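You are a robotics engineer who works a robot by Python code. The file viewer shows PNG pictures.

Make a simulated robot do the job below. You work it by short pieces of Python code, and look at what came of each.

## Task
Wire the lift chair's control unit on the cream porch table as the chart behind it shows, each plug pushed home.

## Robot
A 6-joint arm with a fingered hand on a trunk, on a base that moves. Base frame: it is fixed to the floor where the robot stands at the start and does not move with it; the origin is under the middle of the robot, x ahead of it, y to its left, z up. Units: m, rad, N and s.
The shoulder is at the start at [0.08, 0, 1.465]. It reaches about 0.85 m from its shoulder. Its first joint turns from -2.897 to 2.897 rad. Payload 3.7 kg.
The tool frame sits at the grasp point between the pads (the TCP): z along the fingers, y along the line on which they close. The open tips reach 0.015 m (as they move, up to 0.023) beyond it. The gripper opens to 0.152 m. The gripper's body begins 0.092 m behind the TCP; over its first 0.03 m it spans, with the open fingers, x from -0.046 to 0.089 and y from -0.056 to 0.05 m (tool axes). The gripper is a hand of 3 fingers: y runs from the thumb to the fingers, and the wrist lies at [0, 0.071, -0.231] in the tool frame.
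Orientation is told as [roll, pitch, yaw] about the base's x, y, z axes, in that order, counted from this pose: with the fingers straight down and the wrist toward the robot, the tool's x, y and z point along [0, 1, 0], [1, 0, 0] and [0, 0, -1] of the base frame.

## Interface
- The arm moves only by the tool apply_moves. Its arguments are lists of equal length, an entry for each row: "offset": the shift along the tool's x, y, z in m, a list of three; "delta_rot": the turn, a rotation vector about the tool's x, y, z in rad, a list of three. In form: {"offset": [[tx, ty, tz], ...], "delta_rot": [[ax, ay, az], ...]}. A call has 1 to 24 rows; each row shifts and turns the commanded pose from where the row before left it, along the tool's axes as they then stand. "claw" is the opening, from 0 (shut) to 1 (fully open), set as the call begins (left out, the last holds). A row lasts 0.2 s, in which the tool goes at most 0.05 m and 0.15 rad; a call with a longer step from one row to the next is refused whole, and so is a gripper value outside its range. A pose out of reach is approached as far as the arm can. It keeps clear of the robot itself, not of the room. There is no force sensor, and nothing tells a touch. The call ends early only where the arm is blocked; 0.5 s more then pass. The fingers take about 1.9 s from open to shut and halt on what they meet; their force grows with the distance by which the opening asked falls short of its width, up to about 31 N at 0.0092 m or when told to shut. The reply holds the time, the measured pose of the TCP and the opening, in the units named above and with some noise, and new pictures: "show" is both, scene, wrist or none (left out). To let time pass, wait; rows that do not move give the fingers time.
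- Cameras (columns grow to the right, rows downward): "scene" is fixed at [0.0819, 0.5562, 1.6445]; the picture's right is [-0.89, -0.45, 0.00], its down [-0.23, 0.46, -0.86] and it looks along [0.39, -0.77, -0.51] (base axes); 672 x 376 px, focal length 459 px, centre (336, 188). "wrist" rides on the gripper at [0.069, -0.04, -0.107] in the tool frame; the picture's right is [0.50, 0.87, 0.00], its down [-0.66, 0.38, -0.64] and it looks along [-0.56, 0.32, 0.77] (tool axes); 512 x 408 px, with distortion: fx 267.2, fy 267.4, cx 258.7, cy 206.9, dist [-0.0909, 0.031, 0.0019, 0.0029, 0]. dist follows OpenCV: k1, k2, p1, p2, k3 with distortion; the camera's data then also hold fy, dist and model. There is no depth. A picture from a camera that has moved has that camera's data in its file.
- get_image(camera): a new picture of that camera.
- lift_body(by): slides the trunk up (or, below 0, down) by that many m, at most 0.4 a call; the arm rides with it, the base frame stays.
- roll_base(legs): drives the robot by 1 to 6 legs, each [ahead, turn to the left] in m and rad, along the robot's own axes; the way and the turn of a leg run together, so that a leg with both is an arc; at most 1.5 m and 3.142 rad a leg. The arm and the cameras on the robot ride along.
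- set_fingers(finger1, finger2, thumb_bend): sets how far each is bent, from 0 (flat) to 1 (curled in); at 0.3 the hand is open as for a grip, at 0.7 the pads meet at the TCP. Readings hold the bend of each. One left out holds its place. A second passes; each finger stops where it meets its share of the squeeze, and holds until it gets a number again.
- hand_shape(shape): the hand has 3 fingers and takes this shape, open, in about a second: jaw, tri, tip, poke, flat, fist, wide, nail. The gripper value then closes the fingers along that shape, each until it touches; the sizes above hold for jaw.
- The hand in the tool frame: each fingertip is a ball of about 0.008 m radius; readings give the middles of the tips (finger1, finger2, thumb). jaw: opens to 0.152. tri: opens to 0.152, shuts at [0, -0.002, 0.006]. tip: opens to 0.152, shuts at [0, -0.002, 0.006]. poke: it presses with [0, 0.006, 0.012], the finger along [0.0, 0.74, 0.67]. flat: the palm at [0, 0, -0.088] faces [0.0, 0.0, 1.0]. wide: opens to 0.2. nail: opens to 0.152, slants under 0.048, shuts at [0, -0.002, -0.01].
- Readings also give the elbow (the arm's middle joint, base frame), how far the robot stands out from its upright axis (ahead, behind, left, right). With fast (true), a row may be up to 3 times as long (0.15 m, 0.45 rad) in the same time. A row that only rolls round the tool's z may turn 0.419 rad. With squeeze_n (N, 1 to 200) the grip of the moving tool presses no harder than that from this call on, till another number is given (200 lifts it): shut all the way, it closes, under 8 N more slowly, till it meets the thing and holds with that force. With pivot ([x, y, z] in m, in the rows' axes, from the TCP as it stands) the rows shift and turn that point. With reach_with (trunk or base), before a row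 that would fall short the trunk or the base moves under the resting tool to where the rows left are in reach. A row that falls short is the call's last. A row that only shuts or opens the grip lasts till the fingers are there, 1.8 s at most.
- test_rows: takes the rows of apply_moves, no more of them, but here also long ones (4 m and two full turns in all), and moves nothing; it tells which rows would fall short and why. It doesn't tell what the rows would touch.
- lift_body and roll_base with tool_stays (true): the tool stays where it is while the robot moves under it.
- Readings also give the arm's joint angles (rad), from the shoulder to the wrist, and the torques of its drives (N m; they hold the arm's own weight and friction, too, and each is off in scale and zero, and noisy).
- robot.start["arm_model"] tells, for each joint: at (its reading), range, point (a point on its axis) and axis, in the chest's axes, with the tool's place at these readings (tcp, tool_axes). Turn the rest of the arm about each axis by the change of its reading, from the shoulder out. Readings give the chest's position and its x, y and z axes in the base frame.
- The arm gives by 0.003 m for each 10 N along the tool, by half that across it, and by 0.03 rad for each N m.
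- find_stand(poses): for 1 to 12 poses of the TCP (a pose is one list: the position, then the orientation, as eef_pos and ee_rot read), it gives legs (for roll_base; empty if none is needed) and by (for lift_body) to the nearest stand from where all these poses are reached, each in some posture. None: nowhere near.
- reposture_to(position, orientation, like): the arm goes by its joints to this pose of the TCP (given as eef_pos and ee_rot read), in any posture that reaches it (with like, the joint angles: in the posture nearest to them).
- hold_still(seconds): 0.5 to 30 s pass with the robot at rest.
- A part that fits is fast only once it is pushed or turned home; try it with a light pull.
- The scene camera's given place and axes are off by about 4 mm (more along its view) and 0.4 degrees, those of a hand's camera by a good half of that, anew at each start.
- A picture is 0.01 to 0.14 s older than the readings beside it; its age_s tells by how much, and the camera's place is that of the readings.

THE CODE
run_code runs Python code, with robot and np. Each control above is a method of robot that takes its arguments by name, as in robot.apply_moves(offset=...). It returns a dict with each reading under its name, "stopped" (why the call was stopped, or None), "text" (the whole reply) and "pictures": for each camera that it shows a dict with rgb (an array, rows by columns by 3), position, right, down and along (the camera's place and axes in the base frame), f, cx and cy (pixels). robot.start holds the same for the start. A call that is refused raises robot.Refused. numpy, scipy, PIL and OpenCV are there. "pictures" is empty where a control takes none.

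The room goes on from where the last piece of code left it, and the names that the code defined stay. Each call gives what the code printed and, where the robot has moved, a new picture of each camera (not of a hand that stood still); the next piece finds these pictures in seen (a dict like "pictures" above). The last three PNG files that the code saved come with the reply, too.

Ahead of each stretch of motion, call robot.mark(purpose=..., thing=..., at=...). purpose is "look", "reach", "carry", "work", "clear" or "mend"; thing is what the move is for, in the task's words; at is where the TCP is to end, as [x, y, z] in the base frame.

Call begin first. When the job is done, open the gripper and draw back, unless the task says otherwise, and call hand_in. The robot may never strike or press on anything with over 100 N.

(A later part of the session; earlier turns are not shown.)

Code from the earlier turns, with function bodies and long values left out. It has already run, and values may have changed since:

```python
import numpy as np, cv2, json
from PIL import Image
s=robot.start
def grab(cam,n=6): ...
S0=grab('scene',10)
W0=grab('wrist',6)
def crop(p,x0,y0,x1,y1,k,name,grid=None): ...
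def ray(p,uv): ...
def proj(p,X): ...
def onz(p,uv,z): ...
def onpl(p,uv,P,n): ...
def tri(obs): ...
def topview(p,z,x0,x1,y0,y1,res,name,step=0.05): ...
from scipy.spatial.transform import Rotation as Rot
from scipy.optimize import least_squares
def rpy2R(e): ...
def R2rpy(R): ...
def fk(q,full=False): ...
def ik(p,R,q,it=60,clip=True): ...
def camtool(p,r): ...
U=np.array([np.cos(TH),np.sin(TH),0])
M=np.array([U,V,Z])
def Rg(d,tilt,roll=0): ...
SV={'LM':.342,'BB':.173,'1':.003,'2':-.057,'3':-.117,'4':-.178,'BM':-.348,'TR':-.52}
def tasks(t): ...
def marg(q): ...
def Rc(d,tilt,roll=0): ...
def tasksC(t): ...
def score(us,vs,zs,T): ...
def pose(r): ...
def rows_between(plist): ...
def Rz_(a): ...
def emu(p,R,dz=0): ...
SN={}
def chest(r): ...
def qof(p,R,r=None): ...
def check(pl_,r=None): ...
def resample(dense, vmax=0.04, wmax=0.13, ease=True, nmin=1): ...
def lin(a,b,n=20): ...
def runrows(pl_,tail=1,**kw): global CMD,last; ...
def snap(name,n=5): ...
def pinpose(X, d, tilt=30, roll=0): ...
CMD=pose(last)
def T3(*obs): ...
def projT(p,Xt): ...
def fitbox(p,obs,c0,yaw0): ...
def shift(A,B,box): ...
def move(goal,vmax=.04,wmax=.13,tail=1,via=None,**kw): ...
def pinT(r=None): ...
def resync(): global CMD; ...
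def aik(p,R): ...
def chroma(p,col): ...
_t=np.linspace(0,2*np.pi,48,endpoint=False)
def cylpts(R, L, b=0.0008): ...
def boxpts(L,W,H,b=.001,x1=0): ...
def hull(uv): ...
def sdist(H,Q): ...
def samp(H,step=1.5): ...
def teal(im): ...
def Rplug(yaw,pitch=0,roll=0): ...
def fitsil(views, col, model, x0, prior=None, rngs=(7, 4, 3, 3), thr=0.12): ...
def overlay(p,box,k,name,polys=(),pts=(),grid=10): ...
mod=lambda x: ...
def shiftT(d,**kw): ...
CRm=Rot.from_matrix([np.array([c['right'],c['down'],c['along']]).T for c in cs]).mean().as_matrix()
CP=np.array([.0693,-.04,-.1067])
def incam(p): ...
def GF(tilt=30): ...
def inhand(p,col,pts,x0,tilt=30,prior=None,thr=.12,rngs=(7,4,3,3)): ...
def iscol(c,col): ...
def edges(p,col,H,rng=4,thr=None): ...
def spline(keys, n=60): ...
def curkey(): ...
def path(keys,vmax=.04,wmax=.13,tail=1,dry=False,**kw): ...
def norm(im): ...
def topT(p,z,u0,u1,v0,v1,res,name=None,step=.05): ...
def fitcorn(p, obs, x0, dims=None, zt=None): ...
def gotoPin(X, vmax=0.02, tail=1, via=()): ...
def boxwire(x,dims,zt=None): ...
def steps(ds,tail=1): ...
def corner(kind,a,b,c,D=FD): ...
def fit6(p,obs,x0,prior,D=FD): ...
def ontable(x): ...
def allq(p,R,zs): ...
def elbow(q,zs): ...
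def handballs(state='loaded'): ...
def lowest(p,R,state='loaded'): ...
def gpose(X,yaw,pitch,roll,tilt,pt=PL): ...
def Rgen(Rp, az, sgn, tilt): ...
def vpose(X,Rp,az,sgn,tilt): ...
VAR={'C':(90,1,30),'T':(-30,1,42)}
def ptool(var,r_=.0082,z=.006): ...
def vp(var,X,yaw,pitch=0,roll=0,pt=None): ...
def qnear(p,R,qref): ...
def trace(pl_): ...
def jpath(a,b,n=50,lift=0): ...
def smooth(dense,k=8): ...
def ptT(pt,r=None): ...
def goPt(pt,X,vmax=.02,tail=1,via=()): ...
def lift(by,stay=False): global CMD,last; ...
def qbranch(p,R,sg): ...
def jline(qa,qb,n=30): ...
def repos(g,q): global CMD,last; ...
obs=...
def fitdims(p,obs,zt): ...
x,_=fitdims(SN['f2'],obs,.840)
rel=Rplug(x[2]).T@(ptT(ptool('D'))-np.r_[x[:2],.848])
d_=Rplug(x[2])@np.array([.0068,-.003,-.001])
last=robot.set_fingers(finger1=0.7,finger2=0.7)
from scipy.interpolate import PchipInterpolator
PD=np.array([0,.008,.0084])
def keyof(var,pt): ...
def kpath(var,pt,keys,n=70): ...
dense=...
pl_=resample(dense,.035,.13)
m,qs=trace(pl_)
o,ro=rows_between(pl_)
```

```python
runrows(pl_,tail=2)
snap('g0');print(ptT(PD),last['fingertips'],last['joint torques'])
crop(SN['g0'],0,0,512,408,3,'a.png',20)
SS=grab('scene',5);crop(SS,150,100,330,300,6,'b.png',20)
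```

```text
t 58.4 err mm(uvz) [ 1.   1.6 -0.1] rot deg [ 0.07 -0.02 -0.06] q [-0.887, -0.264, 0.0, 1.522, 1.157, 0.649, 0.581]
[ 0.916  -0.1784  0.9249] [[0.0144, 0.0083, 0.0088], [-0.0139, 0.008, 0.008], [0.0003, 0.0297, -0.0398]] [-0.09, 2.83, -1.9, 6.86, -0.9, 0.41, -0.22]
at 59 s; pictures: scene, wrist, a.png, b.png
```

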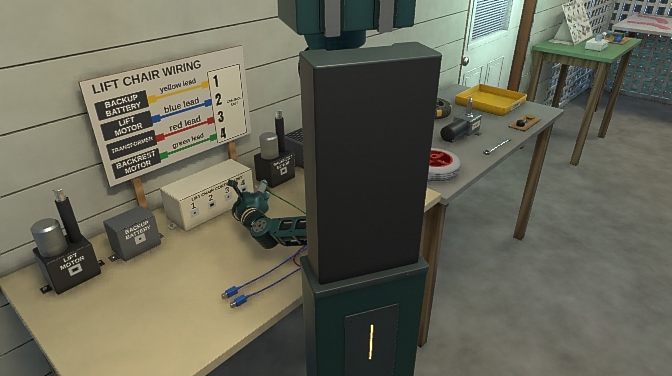

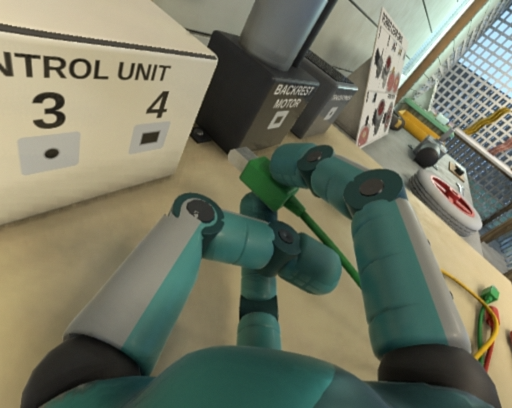

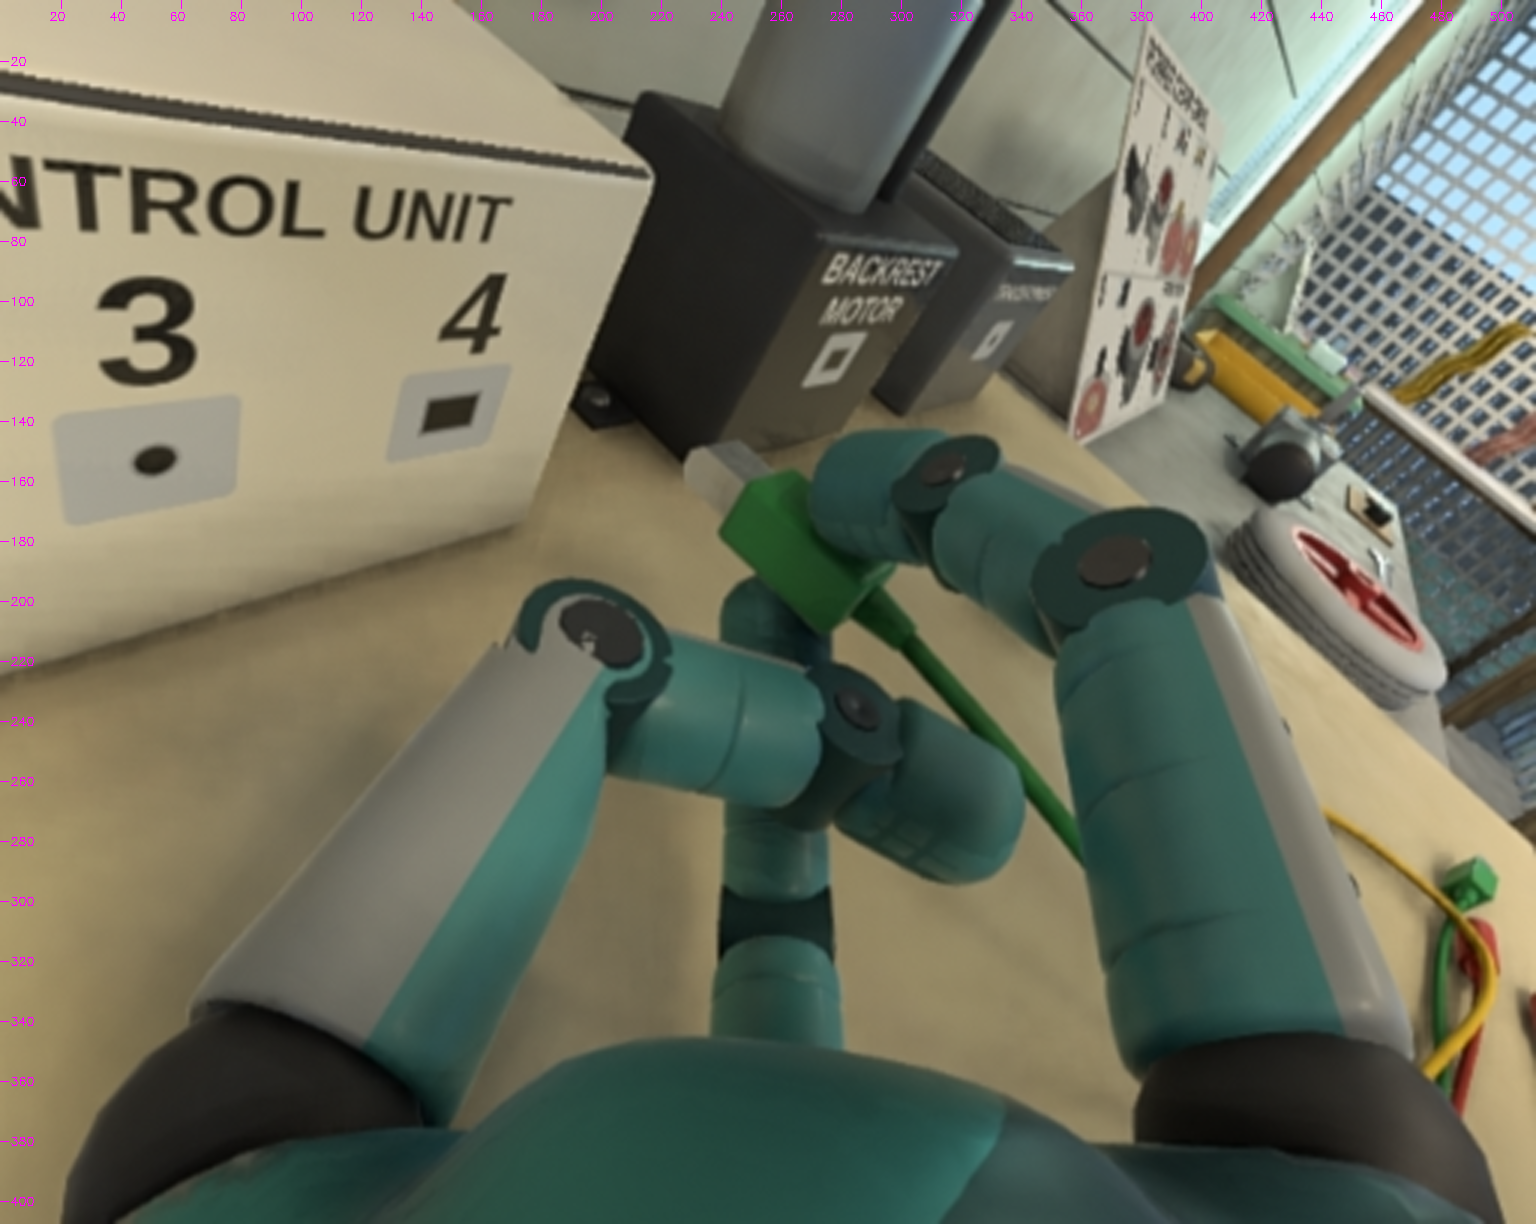

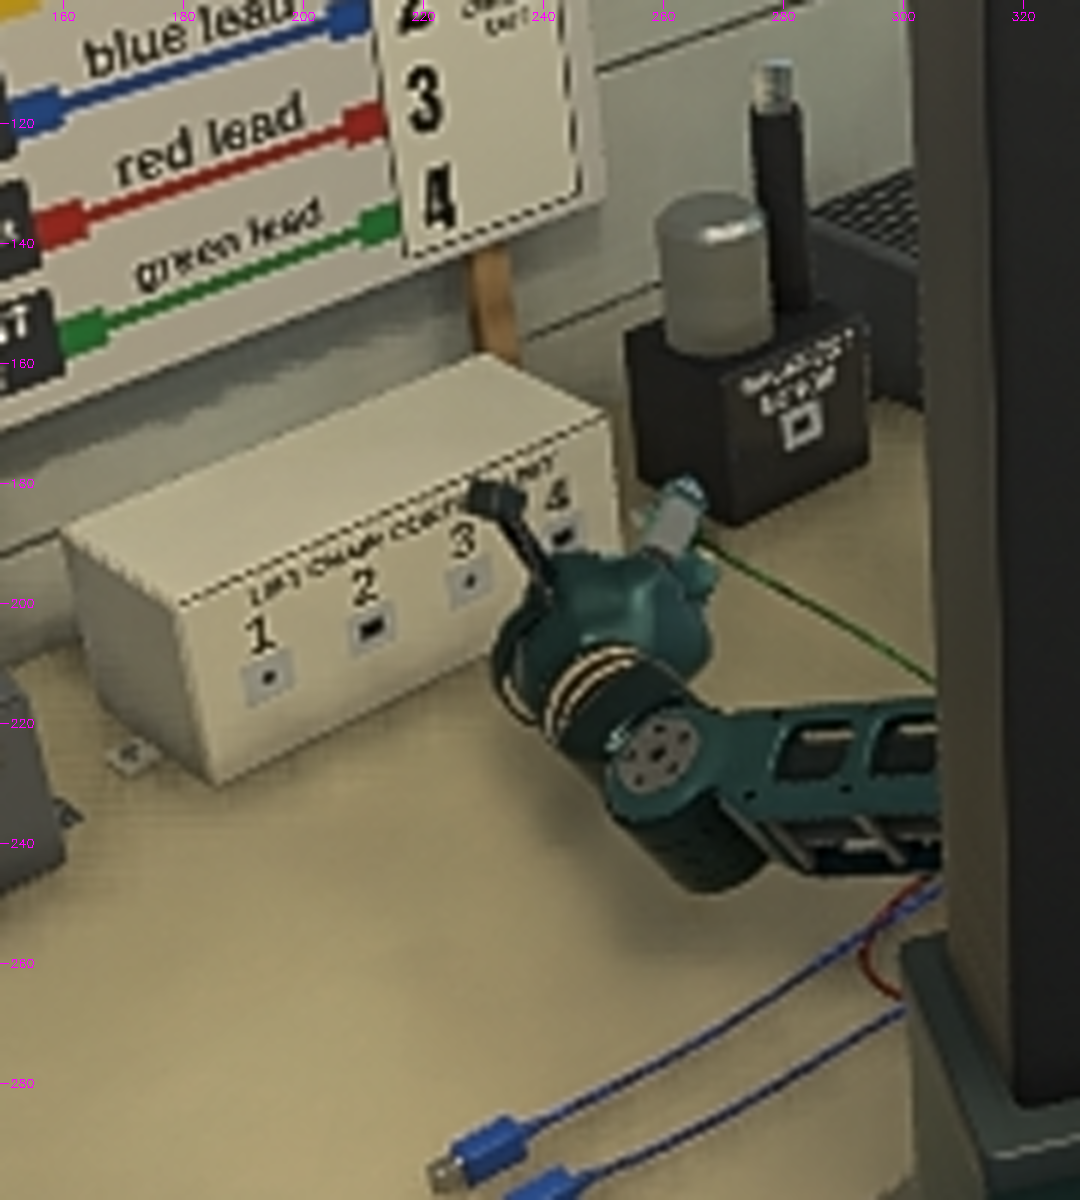

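```python
c,A=chest(last);p_,R_,pts,axs=fk(np.array(last['joint angles']),True)
w=c+A@pts[5];ax=A@axs[5];print(M@w,M@ax)
def circ(C,ax,r_):
    a=np.cross(ax,[1,0,0]);a/=np.linalg.norm(a);b=np.cross(ax,a);return C+r_*(np.outer(np.cos(_t),a)+np.outer(np.sin(_t),b))
dn=ax if ax[2]<0 else -ax
overlay(SS,(215,170,310,260),12,'a.png',[proj(SS,circ(w+dn*s_,ax,.03)) for s_ in(-.035,.035,.055)],[proj(SS,w)[0],proj(SS,pose(last)[0])[0]])
crop(SN['g0'],10,110,190,185,8,'b.png',5)
crop(SN['g0'],215,135,315,225,13,'c.png',5)
```

```text
[ 0.7202 -0.0305  0.935 ] [-0.1135 -0.4778 -0.8711]
at 59 s; pictures: a.png, b.png, c.png
```

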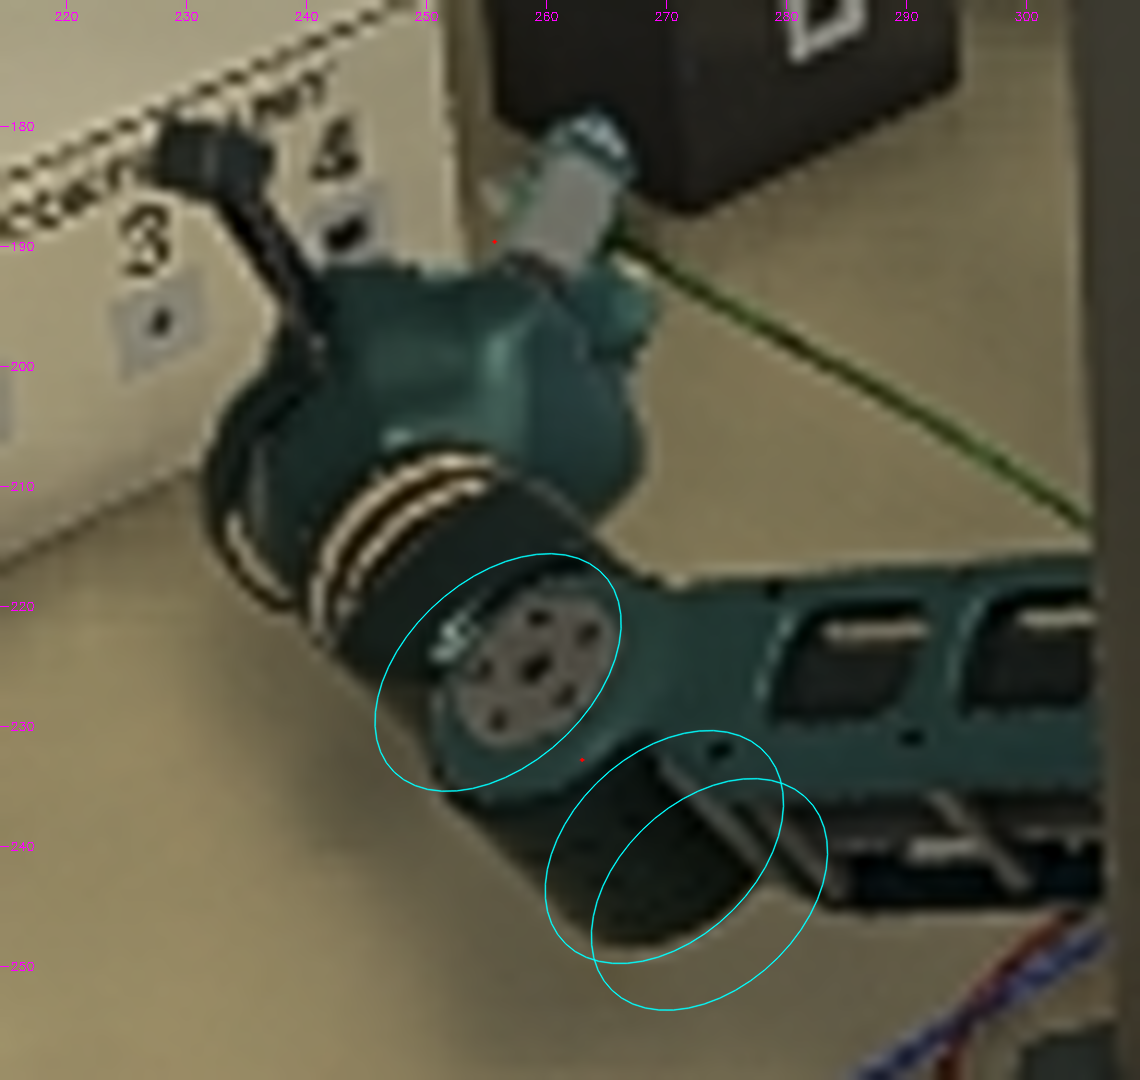

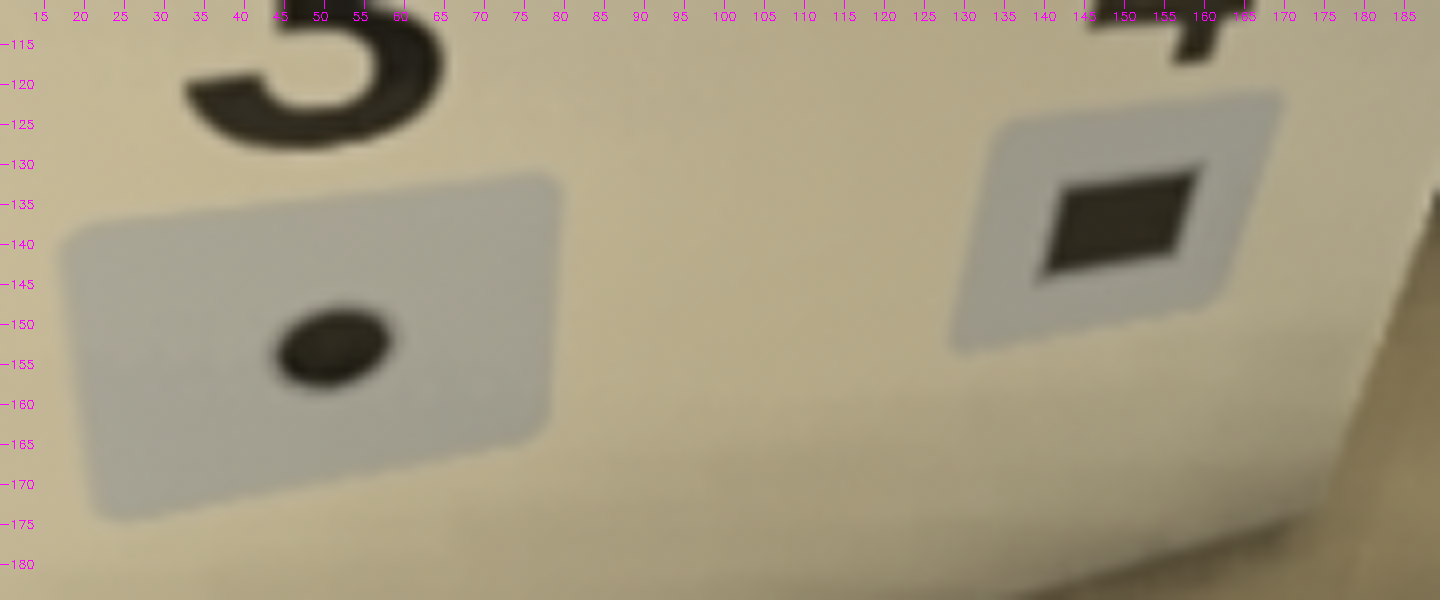

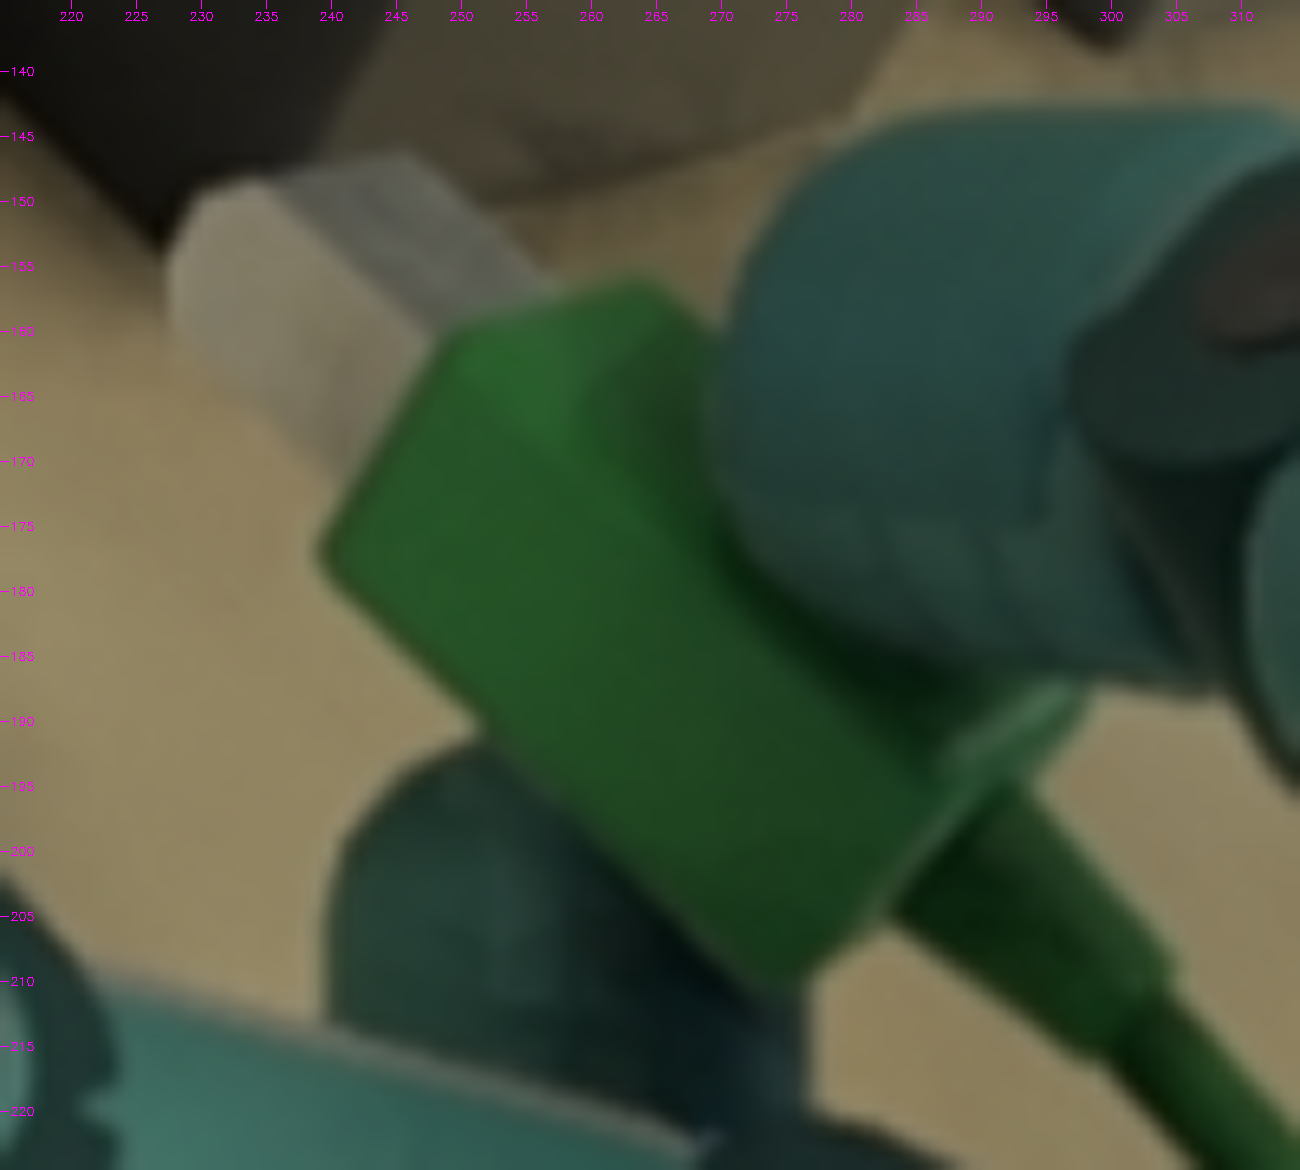

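```python
SK={k:np.array([.9965,v,.891]) for k,v in SV.items()}
def rectface(p,C,half=.02,res=.0002):
    a=np.arange(-half,half+1e-9,res);Y,Zz=np.meshgrid(-a,-a)
    Q=np.stack([np.full(Y.size,C[0]),C[1]+Y.ravel(),C[2]+Zz.ravel()],1);uv=projT(p,Q).astype(np.float32)
    return cv2.remap(p['rgb'],uv[:,0].reshape(Y.shape),uv[:,1].reshape(Y.shape),cv2.INTER_CUBIC),Y,Zz
def hole(p,k):
    C=SK[k].copy();X=C@M-p['position']
    if X@p['along']<.03 or np.hypot(X@p['right'],X@p['down'])>1.4*(X@p['along']): return None
    uv=projT(p,C)[0]
    if not(6<uv[0]<p['rgb'].shape[1]-6 and 6<uv[1]<p['rgb'].shape[0]-6): return None
    flat=k in('2','4','LM','BM')
    for it in range(4):
        im,Y,Zz=rectface(p,C);g=im.astype(float).mean(2)
        mg=.002 if it else .004
        win=(np.abs(Y)<.0066+mg)&(np.abs(Zz)<.0046+mg) if flat else np.hypot(Y,Zz)<.0035+mg+.001
        bg=np.percentile(g[(np.abs(Y)<.012)&(np.abs(Zz)<.0105)&~win],50);lo=np.percentile(g[win],3)
        if bg-lo<22: return None
        w=np.clip(((bg-g)/(bg-lo)-.3)/.35,0,1)*win
        C[1]+=(w*Y).sum()/w.sum();C[2]+=(w*Zz).sum()/w.sum()
    ring=(np.abs(Y)<.011)&(np.abs(Zz)<.0095)&~win
    if teal(im.astype(float))[ring].mean()>.03 or np.linalg.norm(C-SK[k])>.008: return None
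    return projT(p,C)[0],im,C
SN['S0']=S0;OB=[];tiles=[]
for n,p in SN.items():
    for k in SK:
        h=hole(p,k)
        if h:
            OB.append((n,k,h[0]));t=h[1].copy();cv2.putText(t,n+' '+k,(3,14),0,.5,(255,0,255),1);cv2.drawMarker(t,(100,100),(255,0,0),cv2.MARKER_CROSS,9,1);tiles.append(t)
while len(tiles)%8: tiles.append(np.zeros_like(tiles[0]))
Image.fromarray(np.vstack([np.hstack(tiles[i:i+8]) for i in range(0,len(tiles),8)])).save('a.png')
```

```text
at 59 s; pictures: a.png
```

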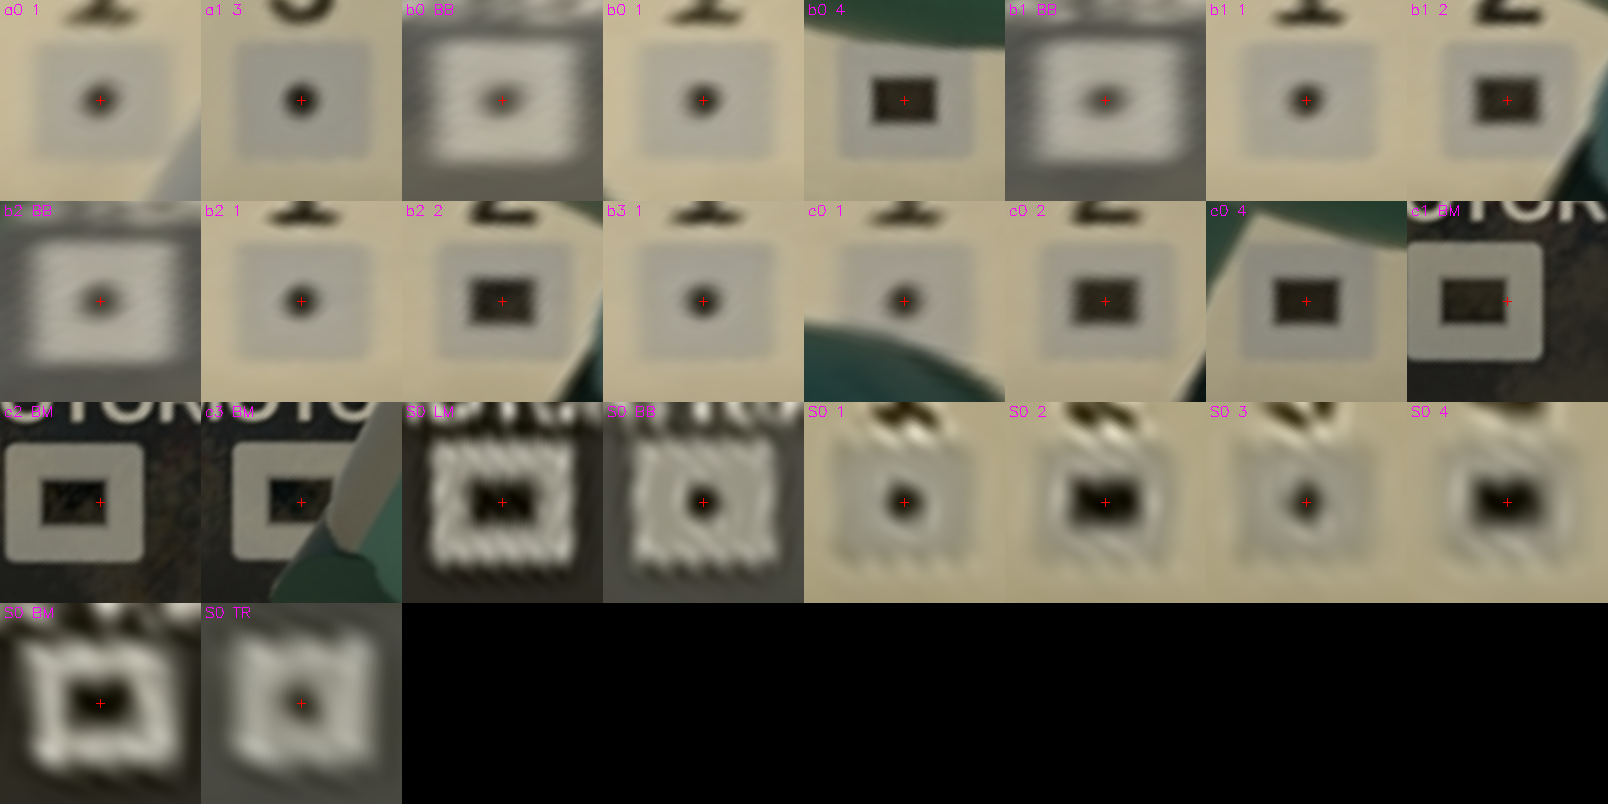

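```python
def hole2(p,k,uv0):
    C=M@onpl(p,uv0,U*SK[k][0],U);flat=k in('2','4','LM','BM')
    for it in range(4):
        im,Y,Zz=rectface(p,C);g=im.astype(float).mean(2);mg=.0025
        win=(np.abs(Y)<.0066+mg)&(np.abs(Zz)<.0046+mg) if flat else np.hypot(Y,Zz)<.0035+mg+.001
        bg=np.percentile(g[(np.abs(Y)<.012)&(np.abs(Zz)<.0105)&~win],50);lo=np.percentile(g[win],5)
        w=np.clip(((bg-g)/(bg-lo)-.3)/.35,0,1)*win
        C[1]+=(w*Y).sum()/w.sum();C[2]+=(w*Zz).sum()/w.sum()
    return projT(p,C)[0],im,C
OB=[o for o in OB if not(o[1]=='BM' and o[0][0]=='c') and (o[0],o[1])!=('c0','1')]
for n,k,uv in [('g0','3',(51.2,153)),('g0','4',(149.3,137.5)),('g0','BM',(277.8,119.5)),('g0','TR',(330,113.3)),('c1','BM',(429,183.5)),('c2','BM',(450,193)),('c1','TR',(297.5,293)),('c2','TR',(307.5,302)),('c3','TR',(307,304.5)),('a0','TR',(202.3,320)),('a1','BM',(12,326)),('a1','LM',(369,252))]:
    h=hole2(SN[n],k,uv);print(n,k,h[0]-uv,h[2]);OB.append((n,k,h[0]))
def toolpose(p):
    # mean of the tool pose read and the one implied by the camera's data
    p1,R1=pose(p['r']);R2=np.array([p['right'],p['down'],p['along']]).T@CRm.T;p2=p['position']-R2@CP
    return (p1+p2)/2,Rot.from_matrix([R1,R2]).mean().as_matrix()
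def mkcam(p,pos,Rm):
    c=dict(p);c['position']=pos;c['right'],c['down'],c['along']=Rm.T;return c
def BA(OB,extra=(),verbose=True):
    views=sorted({o[0] for o in list(OB)+list(extra)}-{'S0'});ks=list(SK);en=sorted({o[1] for o in extra})
    TP={n:toolpose(SN[n]) for n in views}
    E0={k:M@tri([(SN[n],uv) for n,kk,uv in extra if kk==k])[0] for k in en}
    def unpack(x):
        mount=x[:6];sc=x[6:12];u0,yw,z0=x[12:15];S_={k:np.array([u0+yw*SV[k]+x[15+3*i],SV[k]+x[16+3*i],z0+x[17+3*i]]) for i,k in enumerate(ks)}
        j=15+3*len(ks);cams={}
        for i,n in enumerate(views):
            d=x[j+6*i:j+6*i+6];p,R=TP[n];R=Rot.from_rotvec(d[3:]).as_matrix()@R
            cams[n]=mkcam(SN[n],p+d[:3]+R@(CP+mount[:3]),R@Rot.from_rotvec(mount[3:]).as_matrix()@CRm)
        cams['S0']=mkcam(S0,S0['position']+sc[:3],Rot.from_rotvec(sc[3:]).as_matrix()@np.array([S0['right'],S0['down'],S0['along']]).T)
        j+=6*len(views)
        for i,k in enumerate(en): S_[k]=E0[k]+x[j+3*i:j+3*i+3]
        return S_,cams
    def f(x):
        S_,cams=unpack(x);r_=[(projT(cams[n],S_[k])[0]-uv)/.2 for n,k,uv in OB]+[(projT(cams[n],S_[k])[0]-uv)/.5 for n,k,uv in extra]
        j=15+3*len(ks);d=x[j:j+6*len(views)].reshape(-1,6);s3=x[15:j].reshape(-1,3)
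        return np.concatenate(r_+[x[:3]/.0015,x[3:6]/.004,x[6:9]/.004,x[9:12]/.007,(d[:,:3]/.0006).ravel(),(d[:,3:]/.0012).ravel(),s3[:,0]/.0002,s3[:,2]/.0001,s3[:,1]/.02,np.diff(np.array([S_[k][1] for k in '1234']),2)/.0001])
    x0=np.zeros(15+3*len(ks)+6*len(views)+3*len(en));x0[12]=.9965;x0[14]=.891
    o=least_squares(f,x0,x_scale=.001,loss='soft_l1');x=o.x;S_,cams=unpack(x)
    cov=np.linalg.inv(o.jac.T@o.jac);sd=np.sqrt(np.diag(cov))
    if verbose:
        print('mount mm',x[:3]*1e3,'+-',sd[:3]*1e3,'deg',np.degrees(x[3:6]),np.degrees(sd[3:6]));print('scene',x[6:9]*1e3,np.degrees(x[9:12]),'plane',x[12:15],sd[12:15],'cost',2*o.cost,len(o.fun)-len(x))
        for k in S_: print(k,S_[k])
        rr=o.fun[:2*(len(OB)+len(extra))].reshape(-1,2);print([(o_[0],o_[1],np.round(r_,1).tolist()) for o_,r_ in zip(list(OB)+list(extra),rr) if np.abs(r_).max()>2])
    return x,S_,cams
W0['r']=s;SN['W0']=W0
EX=[('a0','y2t',(398.8,100.7)),('a1','y2t',(257.2,70.7)),('a0','y1t',(389,130.7)),('a1','y1t',(230.7,115.8)),('S0','tc',(440.7,193)),('W0','tc',(347.3,286.8)),
('a0','g1a',(114,200)),('d0','g1a',(259.3,156.3)),('d1','g1a',(284,214.3)),('a0','g1b',(121,208.2)),('d0','g1b',(268.8,141)),('d1','g1b',(296,199.7)),('a0','g1c',(147,199.7)),('d0','g1c',(236,133.3)),('d1','g1c',(261,198.5))]
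xb,Sb,camsb=BA(OB,EX)
```

```text
g0 3 [0.1334 0.1478] [ 0.9965 -0.1088  0.8977]
g0 4 [ 0.3493 -0.1823] [ 0.9965 -0.165   0.8977]
g0 BM [ 0.2038 -0.0862] [ 0.9965 -0.3242  0.8975]
g0 TR [ 0.5249 -0.229 ] [ 0.9965 -0.4839  0.8975]
c1 BM [-0.6584  0.2099] [ 0.9965 -0.3407  0.8897]
c2 BM [-0.7269  0.1686] [ 0.9965 -0.3409  0.8912]
c1 TR [-0.4712  0.2123] [ 0.9965 -0.5066  0.8892]
c2 TR [-0.9279  1.6511] [ 0.9965 -0.507   0.8911]
c3 TR [-0.0699  0.293 ] [ 0.9965 -0.5056  0.8898]
a0 TR [-0.1619  0.1966] [ 0.9965 -0.5117  0.8917]
a1 BM [-4.1771  1.3778] [ 0.9965 -0.3445  0.8911]
a1 LM [ 0.8005 -0.0548] [0.9965 0.3327 0.8924]
mount mm [-1.5085  0.5366  0.154 ] +- [0.5812 0.4777 0.64  ] deg [-0.0469 -0.0156 -0.0872] [0.0524 0.0711 0.0942]
scene [ 0.7524  0.4849 -0.7001] [ 0.0896 -0.146   0.2533] plane [1.0042 0.0025 0.8892] [0.0009 0.0019 0.0007] cost 27.072320266777737 79
LM [1.0051 0.3494 0.8892]
BB [1.0046 0.179  0.8892]
1 [1.0042 0.0084 0.8892]
2 [ 1.0041 -0.0516  0.8892]
3 [ 1.0038 -0.1117  0.8893]
4 [ 1.0037 -0.1717  0.8893]
BM [ 1.0034 -0.3425  0.8892]
TR [ 1.0029 -0.5122  0.8893]
g1a [ 0.7378 -0.5178  0.8556]
g1b [ 0.7504 -0.5172  0.8556]
g1c [ 0.7507 -0.4908  0.856 ]
tc [ 0.5617 -0.6484  0.8391]
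y1t [ 0.7761 -0.1943  0.8408]
y2t [ 0.7339 -0.1943  0.8429]
[]
at 59 s; pictures: none, as the robot has not moved
```

```python
CPt=CP+xb[:3];CRt=Rot.from_rotvec(xb[3:6]).as_matrix()@CRm
SK={k:Sb[k] for k in SV};ZT=.839
def incam(p): return mkcam(p,CPt,CRt)
def wcam(p):
    pp,R=toolpose(p);return mkcam(p,pp+R@CPt,R@CRt)
def rbox(L,W,H,b=.001):
    o=[];dirs=[np.array(v,float)/np.linalg.norm(v) for v in[(1,0,0),(0,1,0),(0,0,1),(1,1,0),(1,0,1),(0,1,1),(1,1,1),(2,1,0),(1,2,0),(0,2,1),(0,1,2),(2,0,1),(1,0,2)]]
    for sg in np.array(np.meshgrid([1,-1],[1,-1],[1,-1])).reshape(3,-1).T:
        c=sg*(np.array([L,W,H])/2-b)-[L/2,0,0];o+=[c+sg*d*b for d in dirs]
    return np.array(o)
def nosepts(l=.012,w=.0076,h=.012,c=.002):
    return np.array([(x,sy*(w/2-dy),sz*(h/2-dz)) for x,dy,dz in((0,0,0),(l-c,0,0),(l,c*.8,c*.3)) for sy in(1,-1) for sz in(1,-1)])
for n in('f2','f3','e1','d0','d1','f0'):
    c=wcam(SN[n]);x0={'f2':[.779,-.528,-1.27],'f3':[.779,-.528,-1.27],'e1':[.7885,-.52,-1.34],'d0':[.744,-.5175,-1.587],'d1':[.744,-.5175,-1.587],'f0':[.78,-.522,-1.31]}[n]
    md=lambda x:(rbox(*x[3:6])@Rplug(x[2]).T+[x[0],x[1],ZT+x[5]/2])@M
    x,st,Es=fitsil([c],'g',md,x0+[.0265,.0128,.016],prior=lambda x:(x[3:6]-[.0265,.0128,.016])*300,rngs=(6,4,3,3));print(n,x,st)
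    if n=='f2': overlay(c,(215,135,315,215),12,'a.png',[hull(proj(c,md(x))),hull(proj(c,(nosepts()@Rplug(x[2]).T+[x[0],x[1],ZT+x[5]/2])@M))],Es[0])
```

```text
f2 [ 0.7809 -0.5266 -1.2599  0.0269  0.0131  0.0166] [(84, 0.06)]
f3 [ 0.7819 -0.5274 -1.2681  0.0271  0.0131  0.0165] [(85, 0.14)]
e1 [ 0.7878 -0.5183 -1.3303  0.0265  0.0138  0.0162] [(74, 0.14)]
d0 [ 0.7436 -0.5188 -1.5878  0.0268  0.0132  0.0164] [(71, 0.15)]
d1 [ 0.744  -0.5177 -1.5892  0.027   0.0129  0.0164] [(55, 0.15)]
f0 [ 0.78   -0.5209 -1.2411  0.0269  0.0132  0.0152] [(100, 0.52)]
at 59 s; pictures: a.png
```

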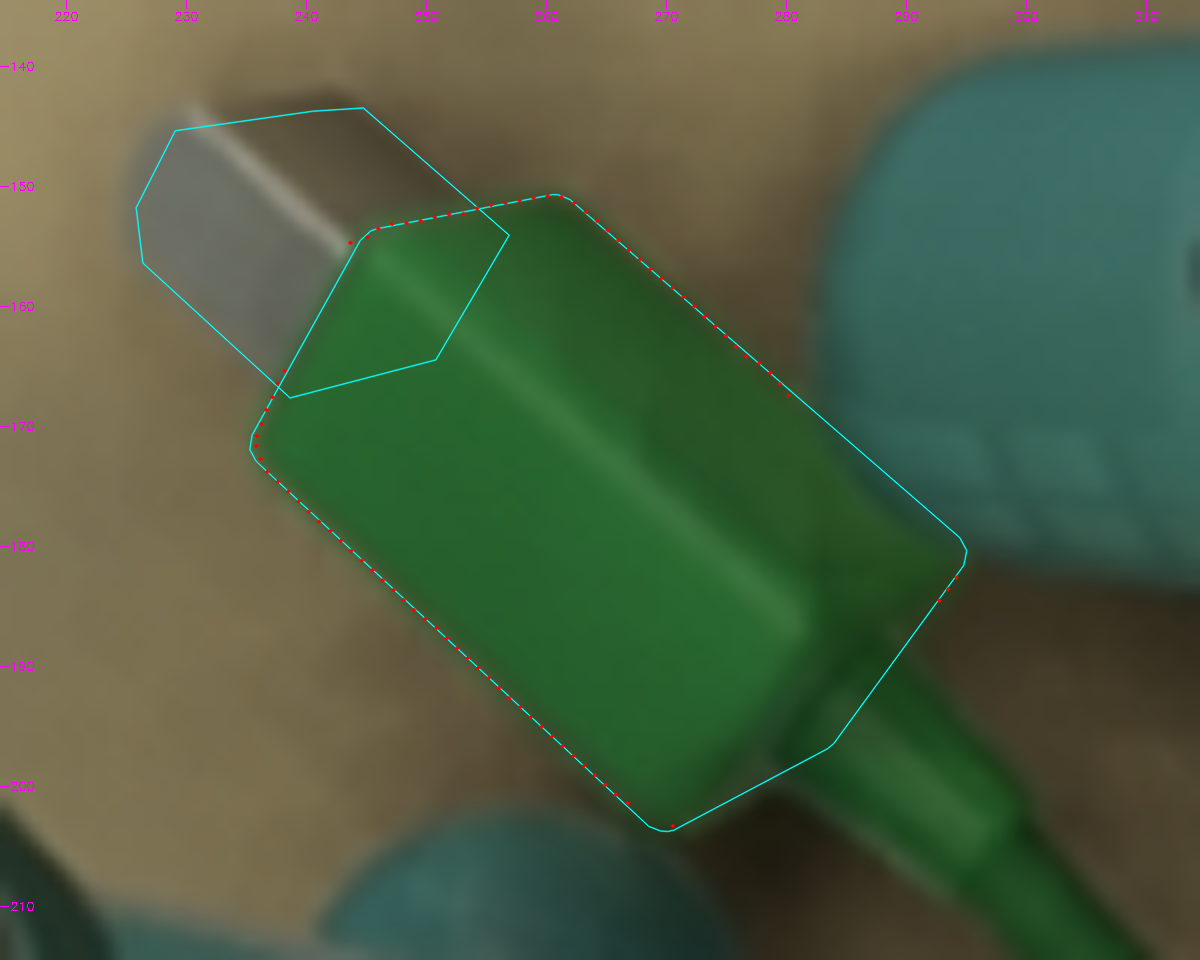

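```python
BOX=rbox(.027,.0131,.0164);NOSE=nosepts(.013,.008,.012)
def inhandF(p,col,var,x0,lat=None,pts=None,wl=3000,extra=None):
    G=Rgen(np.eye(3),*VAR[var]);c=incam(p);pts=BOX if pts is None else pts
    tips=np.array(p['r']['fingertips'])[:2]@G.T;tm=tips.mean(0)
    md=lambda x,pp=pts:(pp@Rplug(*x[3:6]).T+x[:3])@G
    def pr(x):
        rel=Rplug(*x[3:6]).T@(tm-x[:3]);return np.r_[rel[1]*wl,x[3]*20,x[5]*20,extra(x) if extra else []]
    x,st,Es=fitsil([c],col,md,x0,pr,(6,4,3,3))
    rel=Rplug(*x[3:6]).T@(tm-x[:3])
    print('front',x[:3]*1e3,'ypr',np.degrees(x[3:]),st,'pinch rel',rel*1e3)
    return x,c,md,Es
for n in('f4','f5','g0'):
    SN[n]['behind']=lambda e:e[1]>190 and e[0]<280
    for wl in(1,3000):
        xh,c,md,Es=inhandF(SN[n],'g','D',[.0155,0,-.003,0,0,0],wl=wl)
overlay(c,(215,135,315,225),12,'a.png',[hull(proj(c,md(xh))),hull(proj(c,md(xh,NOSE)))],Es[0])
```

```text
front [ 14.7699   0.3696 -12.1323] ypr [0.8213 0.2019 0.4357] [(77, 0.17)] pinch rel [-16.026   -0.3857   0.5548]
front [ 14.6069   0.1194 -11.7149] ypr [0.828  0.3084 0.61  ] [(74, 0.21)] pinch rel [-15.8607  -0.1385   0.1649]
front [ 15.805    1.4144 -13.7283] ypr [ 0.3783  2.1248 -0.4502] [(81, 0.19)] pinch rel [-16.9771  -1.5731   2.7104]
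front [ 15.4957   0.9653 -12.9149] ypr [ 0.6075  2.1372 -0.0139] [(80, 0.2)] pinch rel [-16.6991  -1.0381   1.9018]
front [ 15.2487   0.5356 -12.4887] ypr [0.9173 0.3644 0.6627] [(79, 0.14)] pinch rel [-16.5042  -0.5103   0.9627]
front [ 15.0589   0.2632 -12.0421] ypr [1.1763 0.1488 0.9405] [(79, 0.14)] pinch rel [-16.3156  -0.1709   0.4504]
at 59 s; pictures: a.png
```

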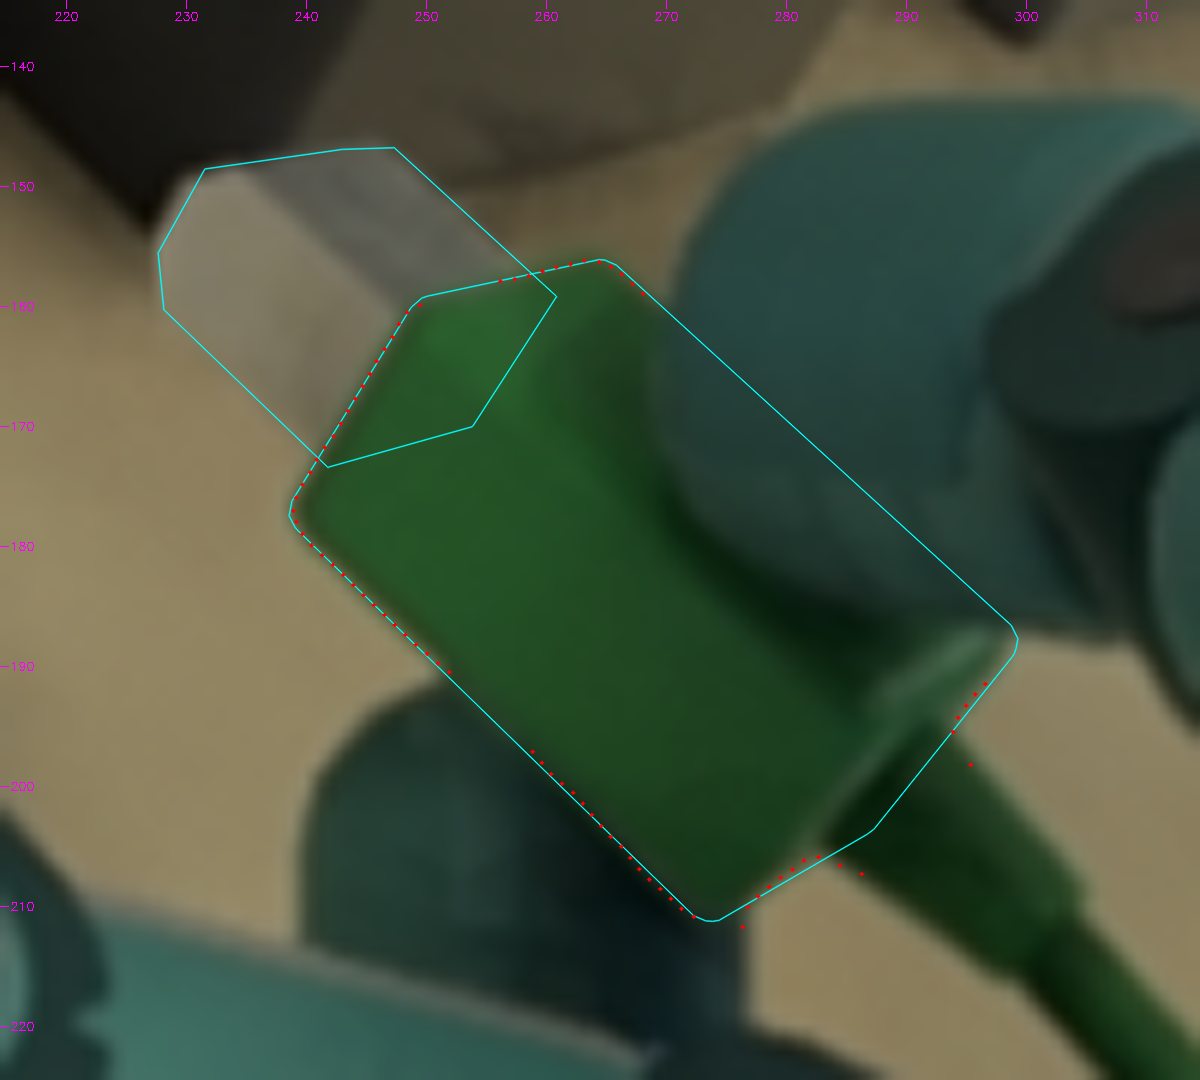

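```python
def grip(var,x):
    G=Rgen(np.eye(3),*VAR[var]);return G.T@x[:3],G.T@Rplug(*x[3:6])   # plug front centre and axes in the tool frame
def toolfor(GR,X,roll=0,yaw=0,pitch=0):
    R=M.T@Rplug(*np.radians([yaw,pitch,roll]))@GR[1].T;return M.T@np.array(X)-R@GR[0],R
GR=grip('D',xh)
def goAbs(g,vmax=.02,tail=2,via=()):
    # aim so that the measured pose comes to g
    pm,Rm=toolpose(lastsnap);dp=CMD[0]-pm;dR=CMD[1]@Rm.T
    pts=[CMD]+[(p+dp,dR@R) for p,R in list(via)+[g]];dense=[CMD]
    for a,b in zip(pts[:-1],pts[1:]): dense+=lin(a,b)[1:]
    dense=smooth(dense,6)
    m,qs=trace(dense[::4]+[dense[-1]]);assert m>.02,m
    return runrows(resample(dense,vmax),tail=tail)
lastsnap=SN['g0']
g=toolfor(GR,SK['4']-[.022,0,0],-86);print(lowest(*g,'near'))
goAbs(g,.016)
lastsnap=snap('g1');print(last['joint torques'],last['fingertips'])
crop(SN['g1'],60,60,340,260,5,'a.png',10)
SS=grab('scene',5);crop(SS,190,150,320,280,8,'b.png',20)
```

```text
{'f': np.float64(-0.003443832202391639), 'b': np.float64(0.002251841743907579), 'c': np.float64(0.10839037243281657)}
t 60.4 err mm(uvz) [ 0.5  0.3 -0.4] rot deg [-0.2   0.04  0.03] q [-0.841, -0.058, 0.0, 1.147, 0.906, 0.716, 0.852]
[-0.72, 5.4, -1.87, 6.55, -0.84, 0.62, -0.23] [[0.0144, 0.0083, 0.0088], [-0.0139, 0.008, 0.008], [0.0003, 0.0297, -0.0398]]
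at 61 s; pictures: scene, wrist, a.png, b.png
```

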